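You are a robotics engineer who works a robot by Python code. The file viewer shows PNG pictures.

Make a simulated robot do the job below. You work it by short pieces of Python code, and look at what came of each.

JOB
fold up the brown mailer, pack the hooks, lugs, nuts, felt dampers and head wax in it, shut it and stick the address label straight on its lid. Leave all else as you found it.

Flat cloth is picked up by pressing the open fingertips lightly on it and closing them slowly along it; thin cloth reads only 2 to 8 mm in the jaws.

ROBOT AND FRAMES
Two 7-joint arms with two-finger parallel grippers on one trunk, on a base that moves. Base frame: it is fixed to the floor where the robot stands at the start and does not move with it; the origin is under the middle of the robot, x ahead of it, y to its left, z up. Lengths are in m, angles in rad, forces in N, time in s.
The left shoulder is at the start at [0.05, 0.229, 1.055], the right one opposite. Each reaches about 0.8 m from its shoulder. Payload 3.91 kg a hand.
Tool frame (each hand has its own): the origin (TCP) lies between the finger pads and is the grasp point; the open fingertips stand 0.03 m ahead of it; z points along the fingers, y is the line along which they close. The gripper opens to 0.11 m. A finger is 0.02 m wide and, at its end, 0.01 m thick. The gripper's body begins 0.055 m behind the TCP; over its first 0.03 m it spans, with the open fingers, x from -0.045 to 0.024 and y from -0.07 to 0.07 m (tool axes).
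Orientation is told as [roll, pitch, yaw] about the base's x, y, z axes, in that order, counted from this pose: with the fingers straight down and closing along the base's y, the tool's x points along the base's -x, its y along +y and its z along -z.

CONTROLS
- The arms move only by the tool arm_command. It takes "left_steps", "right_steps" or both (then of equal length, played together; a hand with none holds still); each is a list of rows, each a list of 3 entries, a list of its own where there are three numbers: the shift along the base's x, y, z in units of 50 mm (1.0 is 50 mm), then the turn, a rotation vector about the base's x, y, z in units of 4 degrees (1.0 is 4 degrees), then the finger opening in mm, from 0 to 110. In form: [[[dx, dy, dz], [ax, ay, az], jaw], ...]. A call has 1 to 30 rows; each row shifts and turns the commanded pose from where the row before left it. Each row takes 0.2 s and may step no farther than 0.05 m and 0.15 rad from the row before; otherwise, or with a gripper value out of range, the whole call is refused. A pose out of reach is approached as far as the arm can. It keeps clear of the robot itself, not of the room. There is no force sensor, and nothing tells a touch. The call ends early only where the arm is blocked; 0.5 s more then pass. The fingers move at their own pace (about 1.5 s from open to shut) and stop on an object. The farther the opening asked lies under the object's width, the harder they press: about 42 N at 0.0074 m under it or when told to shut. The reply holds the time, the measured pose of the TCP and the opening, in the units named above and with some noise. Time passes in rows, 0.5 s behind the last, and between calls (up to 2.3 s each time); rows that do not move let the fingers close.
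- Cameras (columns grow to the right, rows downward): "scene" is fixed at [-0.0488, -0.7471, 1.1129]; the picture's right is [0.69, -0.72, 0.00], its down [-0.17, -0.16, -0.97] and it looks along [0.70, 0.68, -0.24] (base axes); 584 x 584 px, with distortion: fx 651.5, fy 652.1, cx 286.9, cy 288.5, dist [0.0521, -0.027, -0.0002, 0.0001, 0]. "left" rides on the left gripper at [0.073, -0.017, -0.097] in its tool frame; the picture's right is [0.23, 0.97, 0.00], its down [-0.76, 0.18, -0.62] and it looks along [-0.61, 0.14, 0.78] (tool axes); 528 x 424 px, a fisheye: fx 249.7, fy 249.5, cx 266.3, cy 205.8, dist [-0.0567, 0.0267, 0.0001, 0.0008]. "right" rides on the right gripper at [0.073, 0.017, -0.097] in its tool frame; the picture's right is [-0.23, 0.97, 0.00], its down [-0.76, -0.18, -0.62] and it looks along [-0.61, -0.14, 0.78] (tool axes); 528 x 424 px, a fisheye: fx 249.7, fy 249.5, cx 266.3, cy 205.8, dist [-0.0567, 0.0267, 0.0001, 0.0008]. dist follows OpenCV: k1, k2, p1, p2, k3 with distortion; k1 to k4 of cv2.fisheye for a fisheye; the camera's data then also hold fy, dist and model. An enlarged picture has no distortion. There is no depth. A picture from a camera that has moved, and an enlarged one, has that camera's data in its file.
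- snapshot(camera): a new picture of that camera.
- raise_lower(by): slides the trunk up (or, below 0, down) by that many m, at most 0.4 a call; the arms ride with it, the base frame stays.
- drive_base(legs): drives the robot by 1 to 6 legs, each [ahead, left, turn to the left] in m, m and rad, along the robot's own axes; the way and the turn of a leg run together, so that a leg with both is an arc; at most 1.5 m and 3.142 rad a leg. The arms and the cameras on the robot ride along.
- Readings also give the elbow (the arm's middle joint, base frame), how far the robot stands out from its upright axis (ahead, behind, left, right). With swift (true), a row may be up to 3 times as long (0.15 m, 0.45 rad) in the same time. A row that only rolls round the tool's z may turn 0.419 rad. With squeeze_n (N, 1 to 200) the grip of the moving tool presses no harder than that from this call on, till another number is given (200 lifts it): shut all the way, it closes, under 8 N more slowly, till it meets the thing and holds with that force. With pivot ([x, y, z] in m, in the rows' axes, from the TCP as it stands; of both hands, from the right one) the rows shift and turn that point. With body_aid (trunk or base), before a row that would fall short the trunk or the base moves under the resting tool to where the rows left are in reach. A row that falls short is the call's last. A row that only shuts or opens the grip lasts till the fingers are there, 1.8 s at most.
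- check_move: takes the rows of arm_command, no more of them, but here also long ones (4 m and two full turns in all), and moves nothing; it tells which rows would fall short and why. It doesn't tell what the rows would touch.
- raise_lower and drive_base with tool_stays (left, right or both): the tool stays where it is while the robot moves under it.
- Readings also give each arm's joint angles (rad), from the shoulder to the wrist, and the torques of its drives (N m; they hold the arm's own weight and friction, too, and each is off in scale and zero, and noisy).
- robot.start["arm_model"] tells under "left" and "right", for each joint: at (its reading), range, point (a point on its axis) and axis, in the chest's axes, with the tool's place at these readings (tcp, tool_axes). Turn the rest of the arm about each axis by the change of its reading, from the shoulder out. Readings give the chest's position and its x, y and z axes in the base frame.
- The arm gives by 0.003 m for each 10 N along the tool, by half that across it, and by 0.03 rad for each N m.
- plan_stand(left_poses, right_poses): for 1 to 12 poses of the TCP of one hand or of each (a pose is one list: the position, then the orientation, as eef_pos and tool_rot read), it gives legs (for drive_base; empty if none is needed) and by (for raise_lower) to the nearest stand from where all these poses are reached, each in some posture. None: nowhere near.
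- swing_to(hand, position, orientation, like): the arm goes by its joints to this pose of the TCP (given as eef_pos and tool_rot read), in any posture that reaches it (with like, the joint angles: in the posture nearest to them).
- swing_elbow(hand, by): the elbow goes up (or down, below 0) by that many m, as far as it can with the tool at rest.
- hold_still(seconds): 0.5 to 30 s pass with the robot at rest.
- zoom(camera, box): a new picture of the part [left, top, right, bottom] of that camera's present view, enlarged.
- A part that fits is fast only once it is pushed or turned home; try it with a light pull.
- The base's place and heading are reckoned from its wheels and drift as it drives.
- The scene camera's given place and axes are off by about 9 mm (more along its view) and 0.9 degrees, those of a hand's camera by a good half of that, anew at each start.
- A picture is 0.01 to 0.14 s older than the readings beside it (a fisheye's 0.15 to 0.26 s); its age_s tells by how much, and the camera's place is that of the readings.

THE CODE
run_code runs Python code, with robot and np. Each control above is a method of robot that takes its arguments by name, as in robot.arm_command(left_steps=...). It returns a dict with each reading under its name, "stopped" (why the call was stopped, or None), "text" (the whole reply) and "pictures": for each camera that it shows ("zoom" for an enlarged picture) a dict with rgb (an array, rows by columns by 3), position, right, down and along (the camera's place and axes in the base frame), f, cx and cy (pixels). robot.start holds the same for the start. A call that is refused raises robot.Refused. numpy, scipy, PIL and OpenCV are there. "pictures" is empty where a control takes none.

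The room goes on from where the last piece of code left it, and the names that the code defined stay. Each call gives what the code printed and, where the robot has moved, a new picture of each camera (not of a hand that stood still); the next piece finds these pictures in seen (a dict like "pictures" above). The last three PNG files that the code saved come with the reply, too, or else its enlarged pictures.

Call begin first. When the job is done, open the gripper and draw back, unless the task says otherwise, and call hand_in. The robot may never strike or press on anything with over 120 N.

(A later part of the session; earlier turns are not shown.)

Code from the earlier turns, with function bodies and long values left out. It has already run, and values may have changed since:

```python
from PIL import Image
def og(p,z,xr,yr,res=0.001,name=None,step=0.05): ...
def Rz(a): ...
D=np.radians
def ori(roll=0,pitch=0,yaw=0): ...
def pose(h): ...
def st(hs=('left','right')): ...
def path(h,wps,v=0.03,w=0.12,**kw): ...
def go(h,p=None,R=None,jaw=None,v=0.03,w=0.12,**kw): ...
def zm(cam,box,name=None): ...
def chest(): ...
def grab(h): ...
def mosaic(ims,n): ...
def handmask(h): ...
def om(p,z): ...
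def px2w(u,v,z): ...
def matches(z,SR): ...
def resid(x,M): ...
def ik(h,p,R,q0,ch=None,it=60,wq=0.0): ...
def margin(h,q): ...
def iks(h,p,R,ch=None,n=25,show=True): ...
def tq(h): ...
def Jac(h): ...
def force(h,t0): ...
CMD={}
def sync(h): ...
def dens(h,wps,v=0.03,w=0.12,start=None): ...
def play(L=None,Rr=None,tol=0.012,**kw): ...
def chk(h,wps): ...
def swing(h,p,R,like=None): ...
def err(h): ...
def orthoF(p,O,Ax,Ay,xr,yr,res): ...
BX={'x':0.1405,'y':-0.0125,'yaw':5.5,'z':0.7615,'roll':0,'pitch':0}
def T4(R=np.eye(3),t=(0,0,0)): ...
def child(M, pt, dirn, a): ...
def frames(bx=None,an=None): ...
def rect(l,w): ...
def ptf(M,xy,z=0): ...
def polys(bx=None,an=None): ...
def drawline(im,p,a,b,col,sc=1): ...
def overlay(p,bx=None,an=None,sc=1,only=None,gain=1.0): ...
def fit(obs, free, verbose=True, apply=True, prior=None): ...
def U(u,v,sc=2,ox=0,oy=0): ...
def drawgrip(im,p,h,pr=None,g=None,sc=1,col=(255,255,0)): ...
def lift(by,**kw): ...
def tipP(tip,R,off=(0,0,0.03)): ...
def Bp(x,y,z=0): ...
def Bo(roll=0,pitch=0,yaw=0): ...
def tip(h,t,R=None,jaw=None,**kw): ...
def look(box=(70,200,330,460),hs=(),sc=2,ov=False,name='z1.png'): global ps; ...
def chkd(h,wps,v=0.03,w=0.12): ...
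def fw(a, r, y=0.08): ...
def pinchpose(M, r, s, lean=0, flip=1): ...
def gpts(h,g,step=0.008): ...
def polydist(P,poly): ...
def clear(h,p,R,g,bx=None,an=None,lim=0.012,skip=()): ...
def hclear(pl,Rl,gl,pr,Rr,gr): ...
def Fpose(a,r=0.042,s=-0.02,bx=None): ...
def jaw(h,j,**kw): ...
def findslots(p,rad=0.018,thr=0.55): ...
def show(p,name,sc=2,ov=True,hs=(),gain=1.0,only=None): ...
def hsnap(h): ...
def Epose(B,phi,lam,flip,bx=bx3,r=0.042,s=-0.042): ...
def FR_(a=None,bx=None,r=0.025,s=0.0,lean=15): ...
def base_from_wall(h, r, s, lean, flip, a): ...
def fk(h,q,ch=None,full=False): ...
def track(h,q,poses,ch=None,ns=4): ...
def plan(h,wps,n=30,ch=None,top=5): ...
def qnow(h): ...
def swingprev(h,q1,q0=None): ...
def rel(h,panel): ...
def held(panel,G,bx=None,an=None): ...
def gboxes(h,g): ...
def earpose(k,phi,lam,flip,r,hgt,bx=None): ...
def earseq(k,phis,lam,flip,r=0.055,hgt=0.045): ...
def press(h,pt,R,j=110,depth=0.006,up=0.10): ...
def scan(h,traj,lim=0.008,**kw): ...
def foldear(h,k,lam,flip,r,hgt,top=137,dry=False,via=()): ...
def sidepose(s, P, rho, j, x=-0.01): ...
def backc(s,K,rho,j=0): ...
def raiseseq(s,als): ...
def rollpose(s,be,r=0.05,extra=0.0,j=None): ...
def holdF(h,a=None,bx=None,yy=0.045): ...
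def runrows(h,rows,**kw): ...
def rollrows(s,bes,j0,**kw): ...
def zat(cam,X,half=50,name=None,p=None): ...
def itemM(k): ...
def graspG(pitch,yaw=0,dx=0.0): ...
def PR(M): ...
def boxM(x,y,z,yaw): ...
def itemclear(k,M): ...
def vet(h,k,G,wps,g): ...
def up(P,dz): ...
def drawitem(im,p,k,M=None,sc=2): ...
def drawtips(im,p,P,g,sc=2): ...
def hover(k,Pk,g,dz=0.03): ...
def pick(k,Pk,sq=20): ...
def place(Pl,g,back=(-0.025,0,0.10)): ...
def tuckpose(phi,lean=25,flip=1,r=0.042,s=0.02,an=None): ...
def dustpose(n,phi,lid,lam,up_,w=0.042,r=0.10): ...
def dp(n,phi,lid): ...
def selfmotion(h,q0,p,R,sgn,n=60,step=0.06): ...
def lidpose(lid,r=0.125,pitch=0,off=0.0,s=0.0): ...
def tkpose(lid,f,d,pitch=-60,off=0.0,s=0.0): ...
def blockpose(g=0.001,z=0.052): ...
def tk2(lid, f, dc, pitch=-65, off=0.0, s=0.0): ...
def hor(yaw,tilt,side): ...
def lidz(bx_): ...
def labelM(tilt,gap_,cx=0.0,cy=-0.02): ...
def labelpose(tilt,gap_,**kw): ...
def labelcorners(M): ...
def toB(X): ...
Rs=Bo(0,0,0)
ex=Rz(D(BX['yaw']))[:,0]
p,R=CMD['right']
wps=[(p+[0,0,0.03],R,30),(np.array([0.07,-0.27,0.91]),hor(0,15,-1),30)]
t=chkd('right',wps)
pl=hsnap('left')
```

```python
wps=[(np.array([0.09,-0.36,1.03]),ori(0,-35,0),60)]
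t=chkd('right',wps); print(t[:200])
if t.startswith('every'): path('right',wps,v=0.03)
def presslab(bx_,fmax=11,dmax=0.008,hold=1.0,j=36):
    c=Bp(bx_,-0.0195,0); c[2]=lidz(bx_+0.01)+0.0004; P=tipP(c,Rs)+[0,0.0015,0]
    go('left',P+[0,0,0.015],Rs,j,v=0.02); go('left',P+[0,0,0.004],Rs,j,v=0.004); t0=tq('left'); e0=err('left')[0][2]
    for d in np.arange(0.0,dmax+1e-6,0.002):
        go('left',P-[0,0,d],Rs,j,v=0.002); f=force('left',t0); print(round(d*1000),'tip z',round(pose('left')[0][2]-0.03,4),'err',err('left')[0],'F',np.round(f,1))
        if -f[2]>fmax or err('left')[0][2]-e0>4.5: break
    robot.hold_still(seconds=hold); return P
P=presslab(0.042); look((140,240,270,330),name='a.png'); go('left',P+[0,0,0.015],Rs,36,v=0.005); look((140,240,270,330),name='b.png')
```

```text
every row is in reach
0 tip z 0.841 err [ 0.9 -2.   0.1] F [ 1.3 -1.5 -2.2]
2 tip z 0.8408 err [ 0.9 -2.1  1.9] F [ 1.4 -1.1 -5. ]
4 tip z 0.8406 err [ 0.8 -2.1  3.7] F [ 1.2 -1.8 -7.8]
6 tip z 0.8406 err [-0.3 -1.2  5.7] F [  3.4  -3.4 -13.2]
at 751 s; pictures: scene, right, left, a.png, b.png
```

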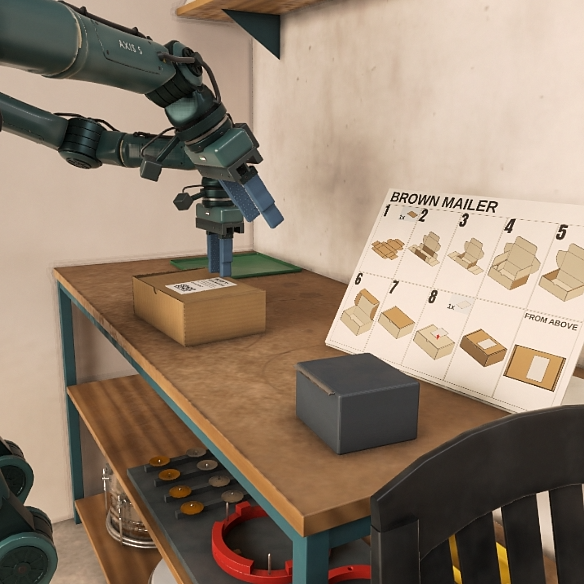

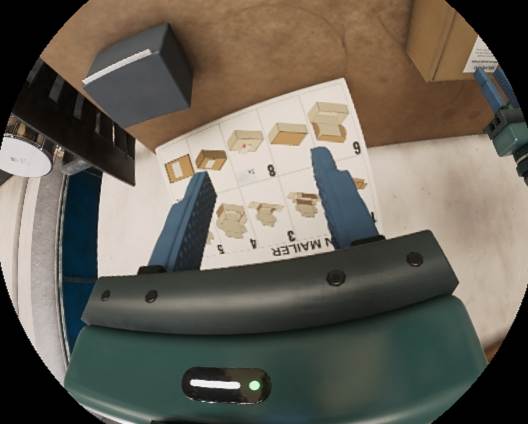

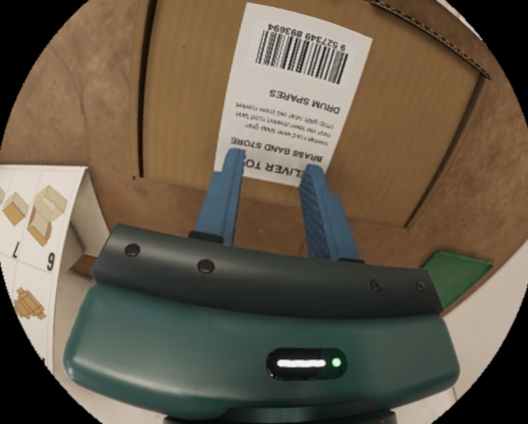

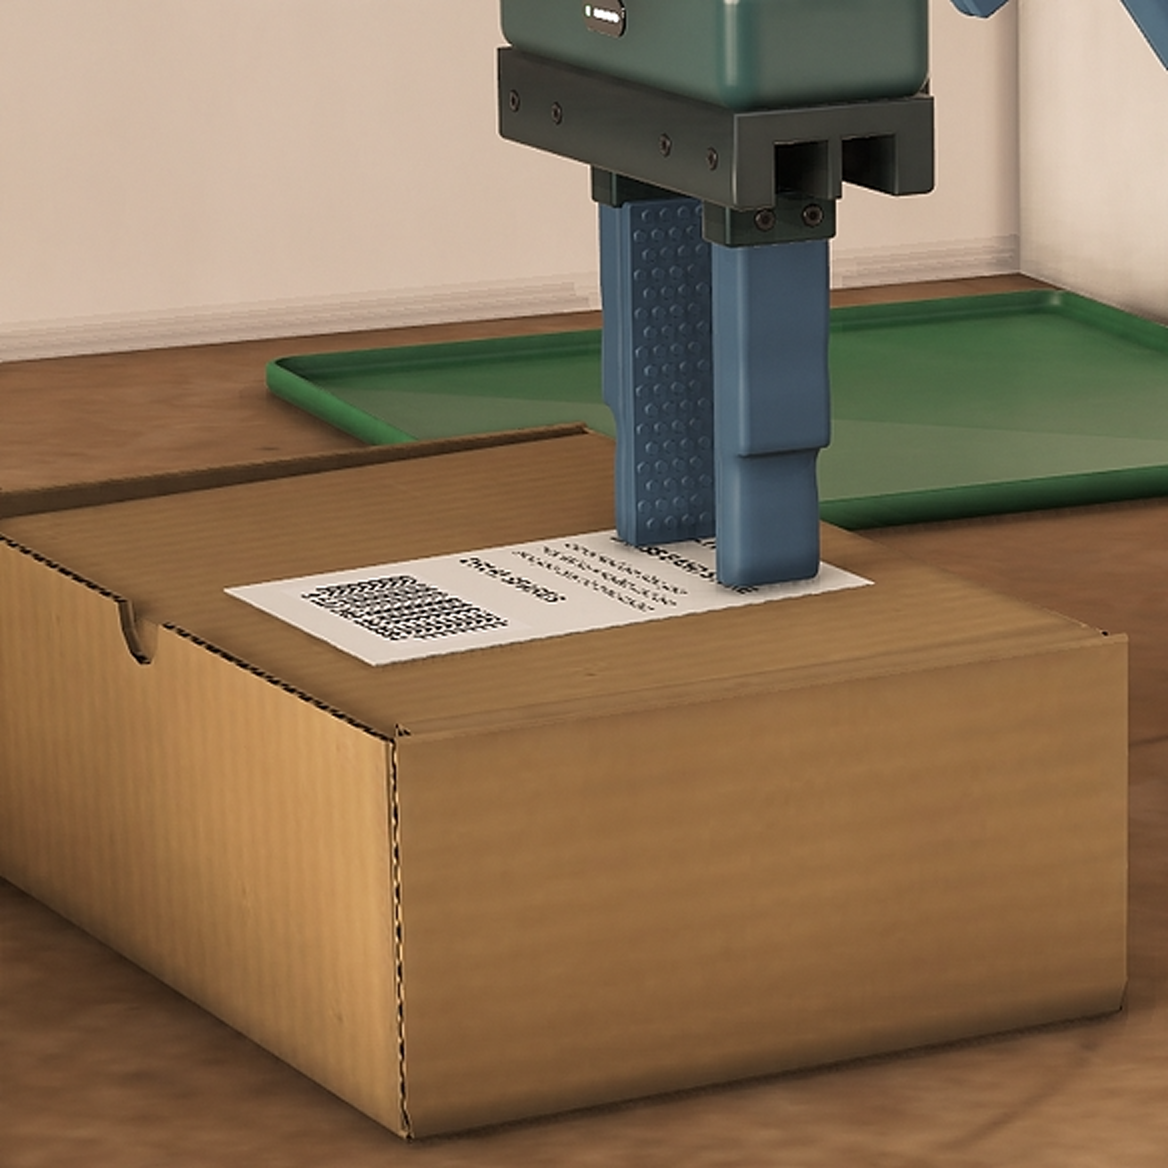

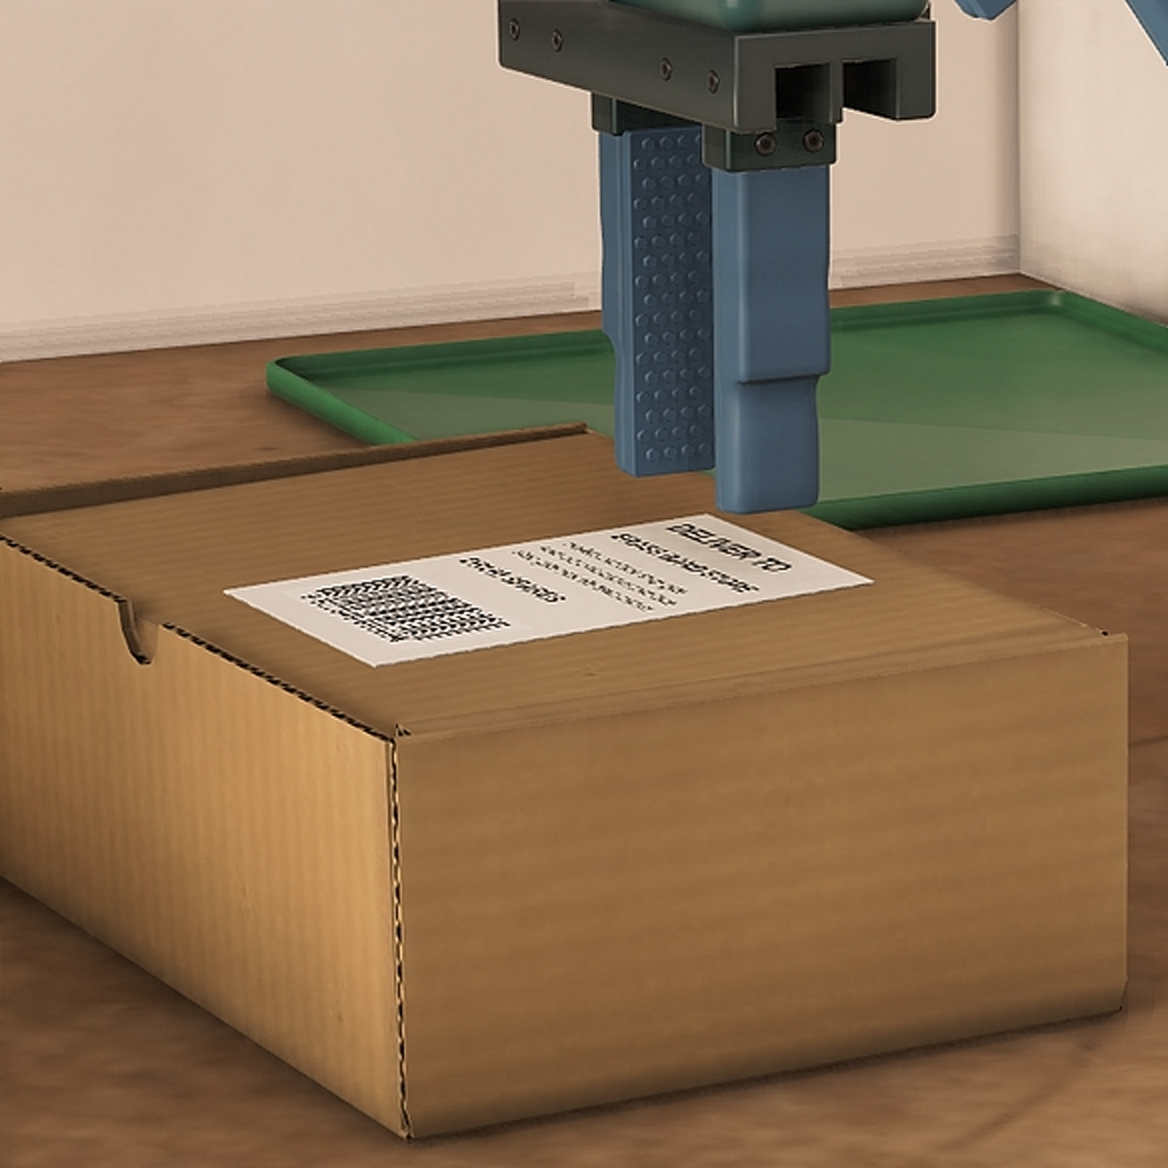

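```python
for bx_ in (0.002,-0.040):
    print('at',bx_); P=presslab(bx_,fmax=9,dmax=0.006); go('left',P+[0,0,0.015],Rs,36,v=0.005)
look((125,240,275,350),name='b.png')
```

```text
at 0.002
0 tip z 0.8402 err [0.2 0.1 0.8] F [ 1.1 -2.7 -3.6]
2 tip z 0.84 err [0.1 0.1 2.6] F [ 1.6 -3.1 -7.5]
4 tip z 0.8399 err [0.1 0.1 4.5] F [  1.5  -4.1 -11.1]
at -0.04
0 tip z 0.8385 err [-1.1 -0.1  0.6] F [-0.4  0.1 -2.8]
2 tip z 0.8384 err [-1.1 -0.2  2.5] F [ 1.  -0.8 -7.8]
4 tip z 0.8382 err [-1.1 -0.2  4.3] F [  2.9  -2.5 -13.5]
at 763 s; pictures: scene, left, b.png
```

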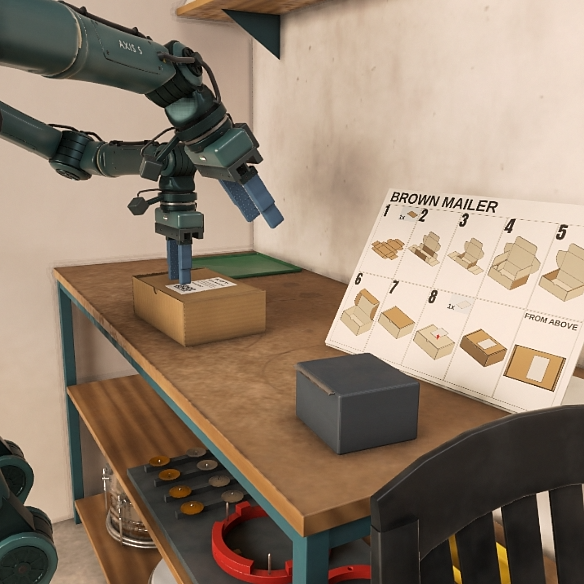

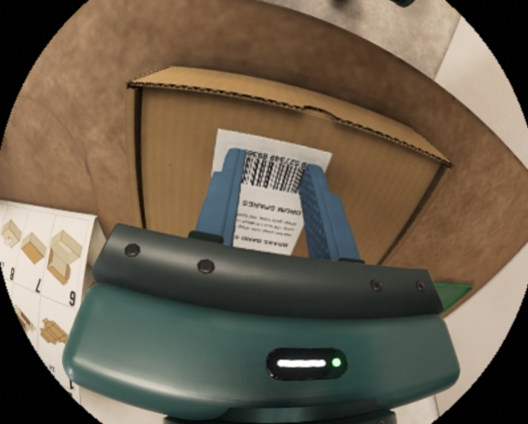

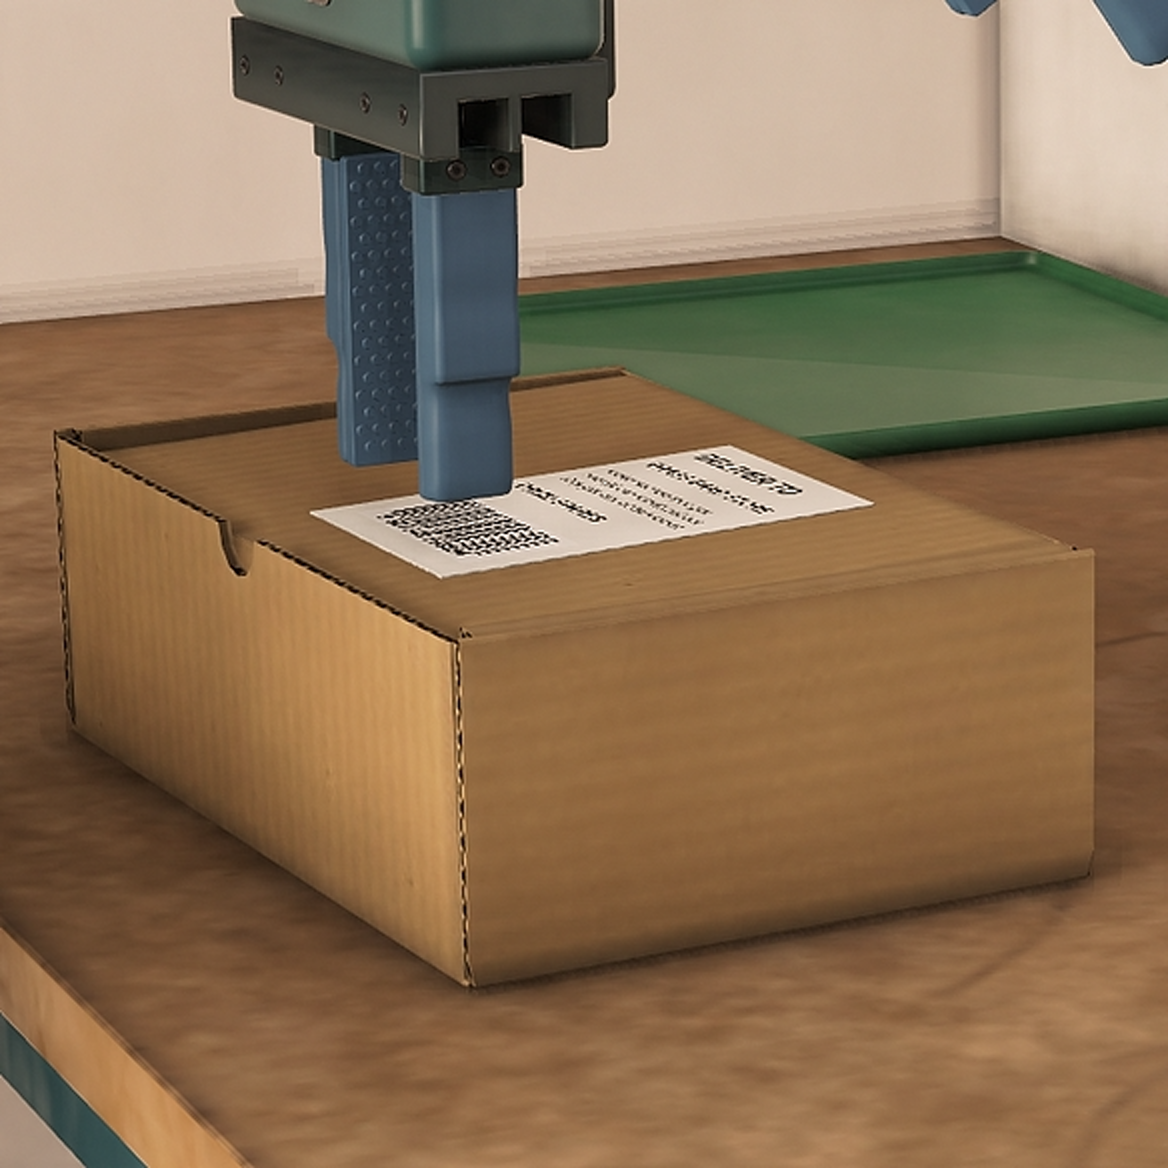

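```python
c=Bp(0.0,-0.0195,0); c[2]=lidz(0.01)+0.0004; P=tipP(c,Rs)+[0,0.0015,0]
go('left',P+[0,0,0.015],Rs,36,v=0.02); go('left',P+[0,0,0.004],Rs,36,v=0.004); t0=tq('left')
pa=zm('scene',(155,255,250,315))
go('left',P,Rs,36,v=0.002); print(np.round(force('left',t0),1),np.round(toB(pose('left')[0]),4))
go('left',P-ex*0.007,Rs,36,v=0.0015); print(np.round(force('left',t0),1),np.round(toB(pose('left')[0]),4))
go('left',P-ex*0.007+[0,0,0.015],Rs,36,v=0.004); go('left',P+[0,0,0.015],Rs,36,v=0.01)
pb=zm('scene',(155,255,250,315))
A=np.asarray(pa['rgb']).astype(float);B=np.asarray(pb['rgb']).astype(float)
im=np.dstack([A.mean(2),B.mean(2),B.mean(2)]).clip(0,255).astype(np.uint8); Image.fromarray(im).resize((1168,1168),Image.LANCZOS).save('a.png')
```

```text
[-0.3  1.4 -4.3] [[-0.0019 -0.0173  0.8701]]
[-0.4 -1.3 -5.6] [[-0.0068 -0.0187  0.8694]]
at 769 s; pictures: scene, left, a.png
```

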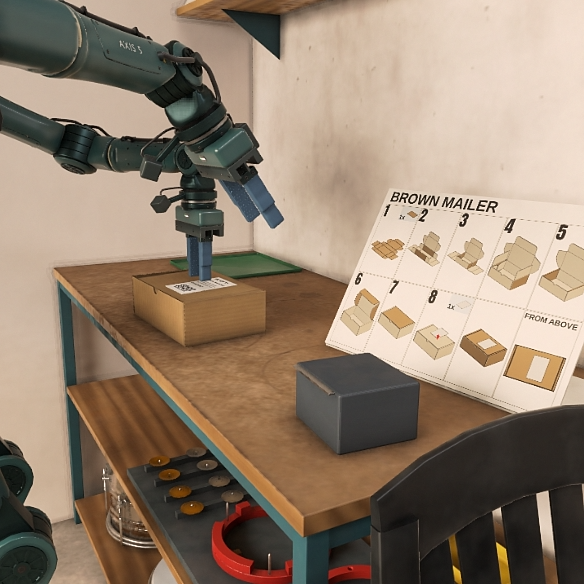

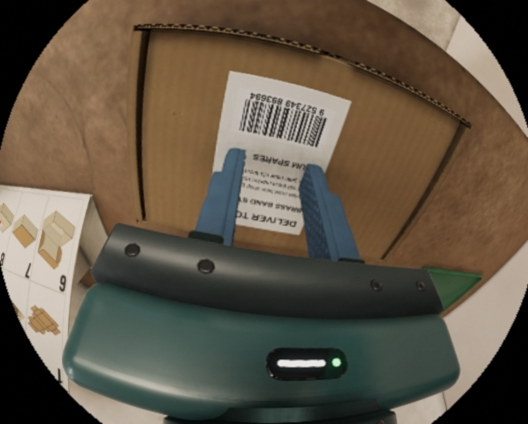

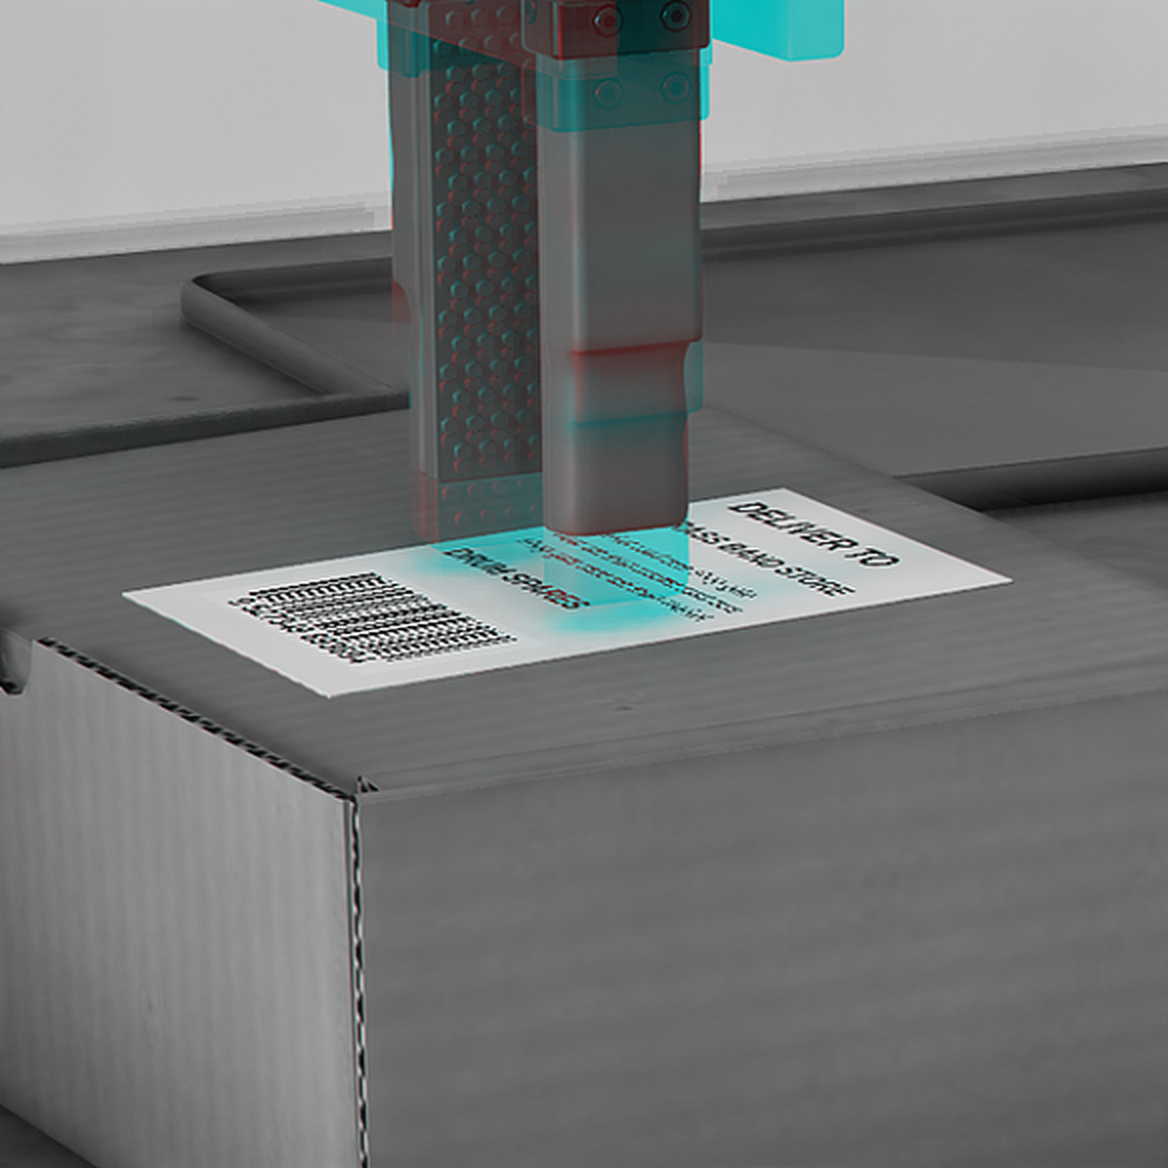

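```python
go('left',Bp(-0.005,0.0,0.225),Rs,110,v=0.02)
pl=hsnap('left'); og(pl,0.839,(0.04,0.25),(-0.14,0.15),0.00025,'b.png')
wl=[(np.array([0.09,0.30,1.08]),ori(0,-10,0),110)]; wr=[(np.array([0.06,-0.42,1.10]),ori(0,-15,0),110)]
print(chkd('left',wl)[:150],chkd('right',wr)[:150])
play(dens('left',wl),dens('right',wr)); robot.hold_still(seconds=8); st()
look((120,235,280,355),name='c.png')
s1=robot.snapshot(camera='scene')['pictures']['scene']['rgb']; s0=robot.start['pictures']['scene']['rgb']
A=np.asarray(s0).astype(float).mean(2);B=np.asarray(s1).astype(float).mean(2)
Image.fromarray(np.dstack([A,B,B]).clip(0,255).astype(np.uint8)).resize((1168,1168),Image.LANCZOS).save('a.png')
```

```text
every row is in reach every row is in reach
left [0.0899 0.3005 1.0783] [-0.2 -9.2 -0.3] gap 0.1097 q [ 1.3   1.11 -1.06  2.01  1.46 -1.76  0.83] el [-0.14  0.51  1.18]
right [ 0.0601 -0.4177  1.0997] [ -0.1 -15.2   0.2] gap 0.1096 q [ 1.46  1.57 -1.21  2.01  1.56 -1.56  0.45] el [-0.26 -0.53  1.22]
t 773.4 stopped None chest [-0.3363  0.006   1.2093]
at 781 s; pictures: scene, right, left, b.png, c.png, a.png
```

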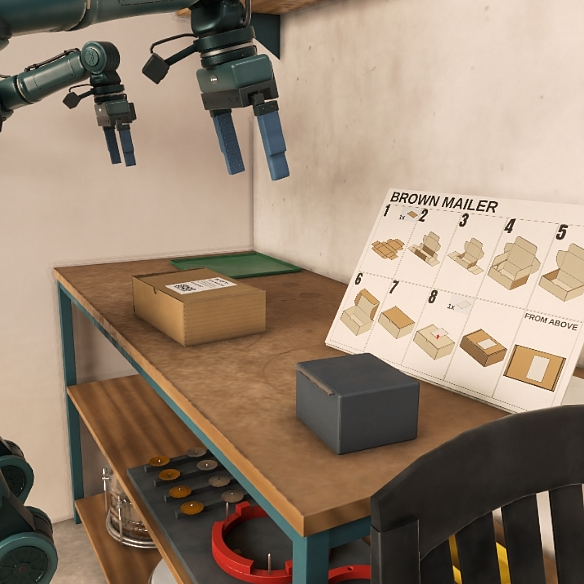

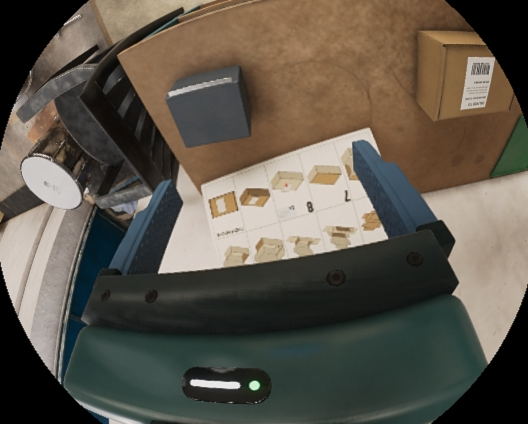

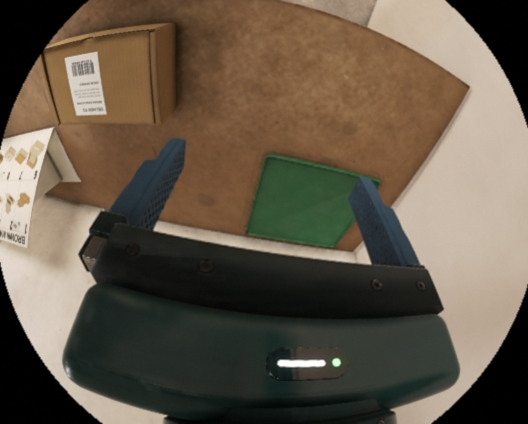

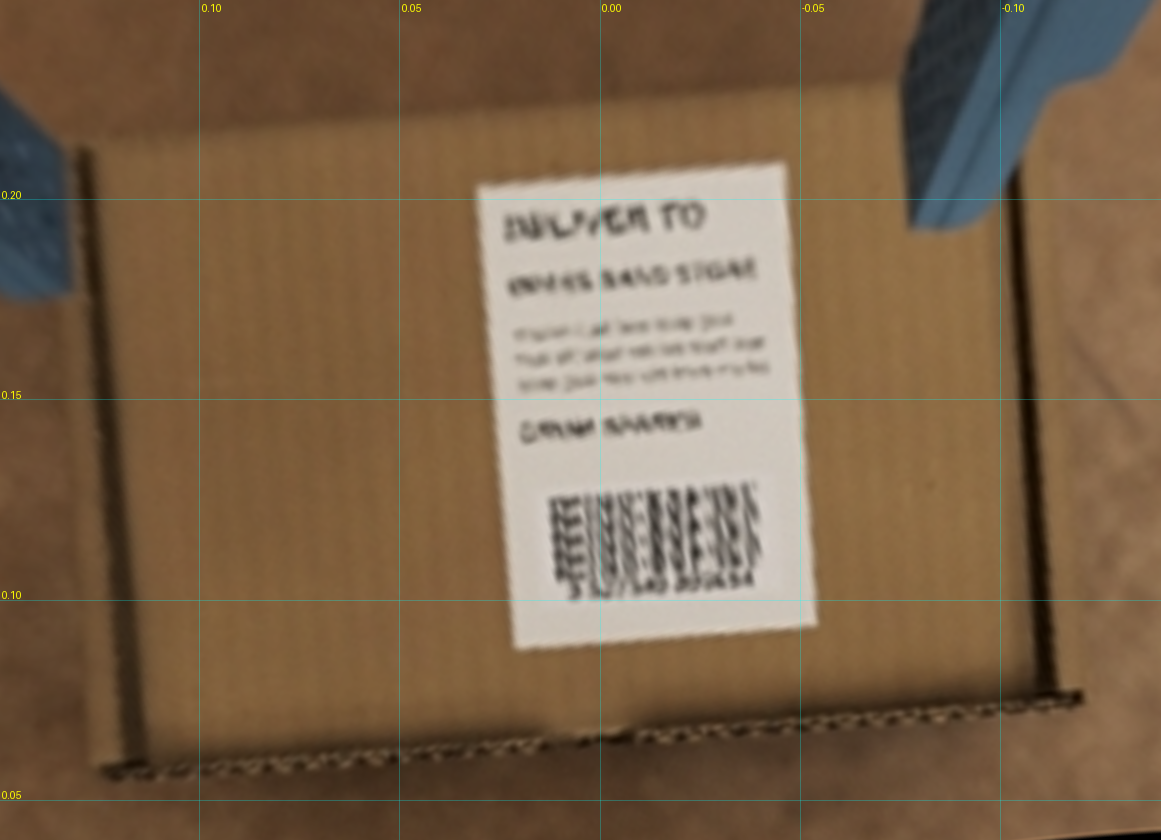

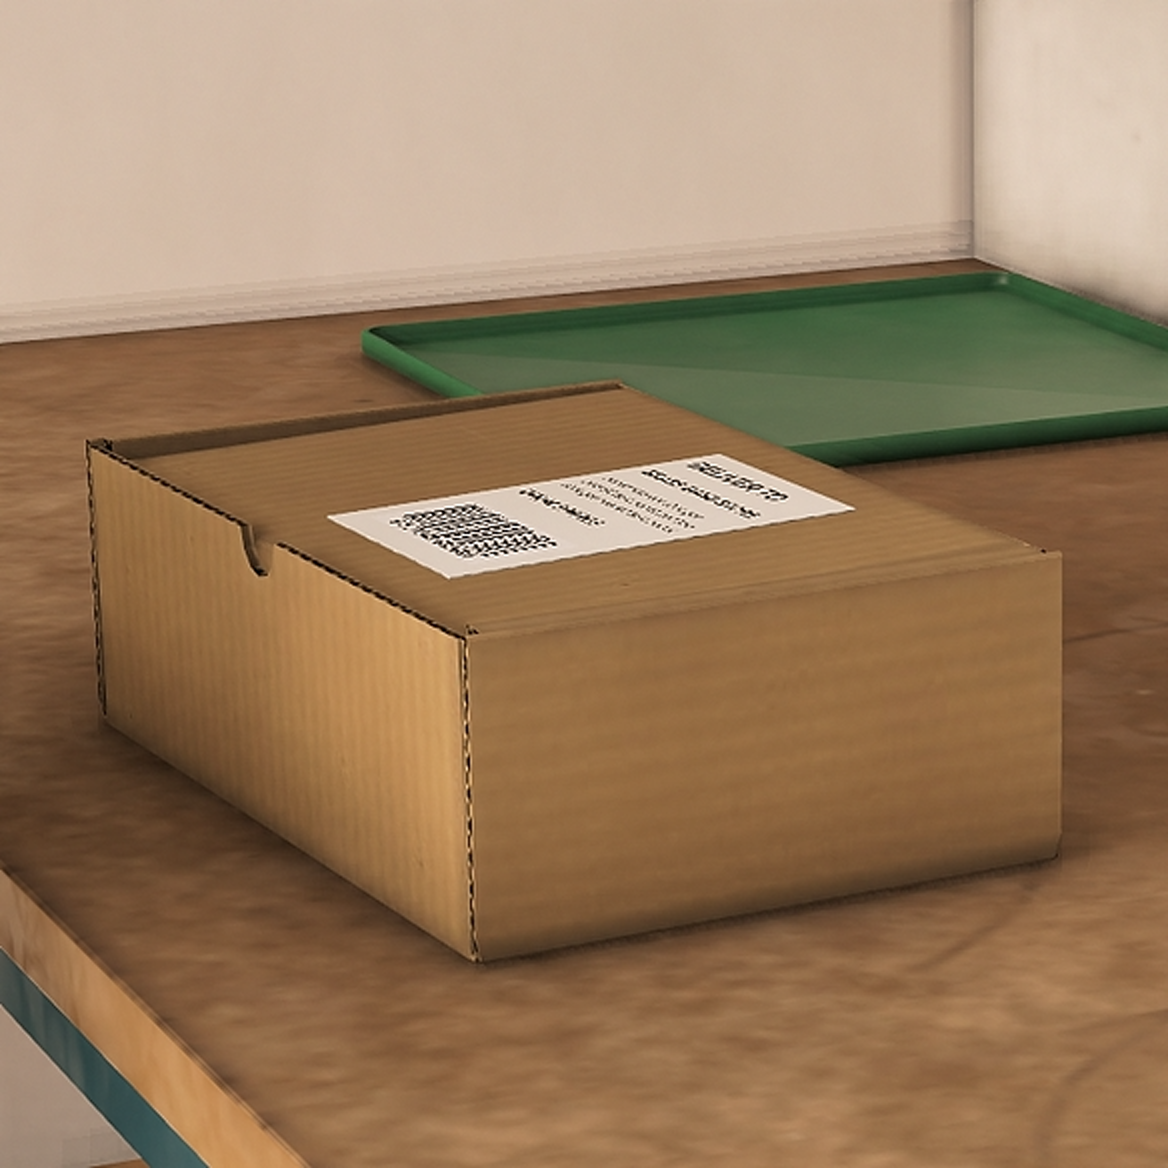

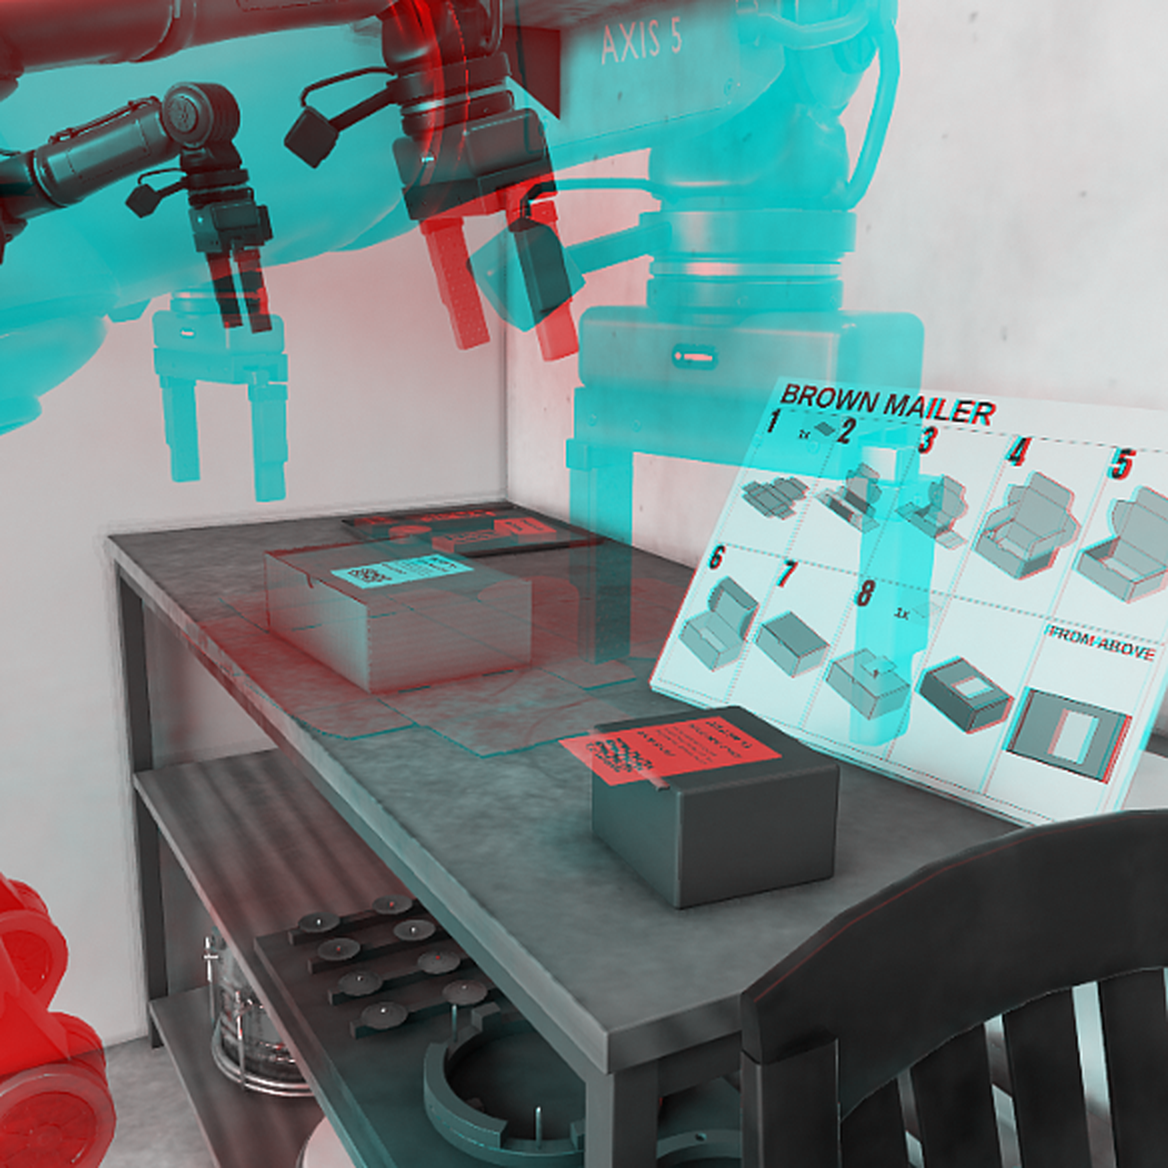

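Request:
hand_in()

```text
Handed in.
```

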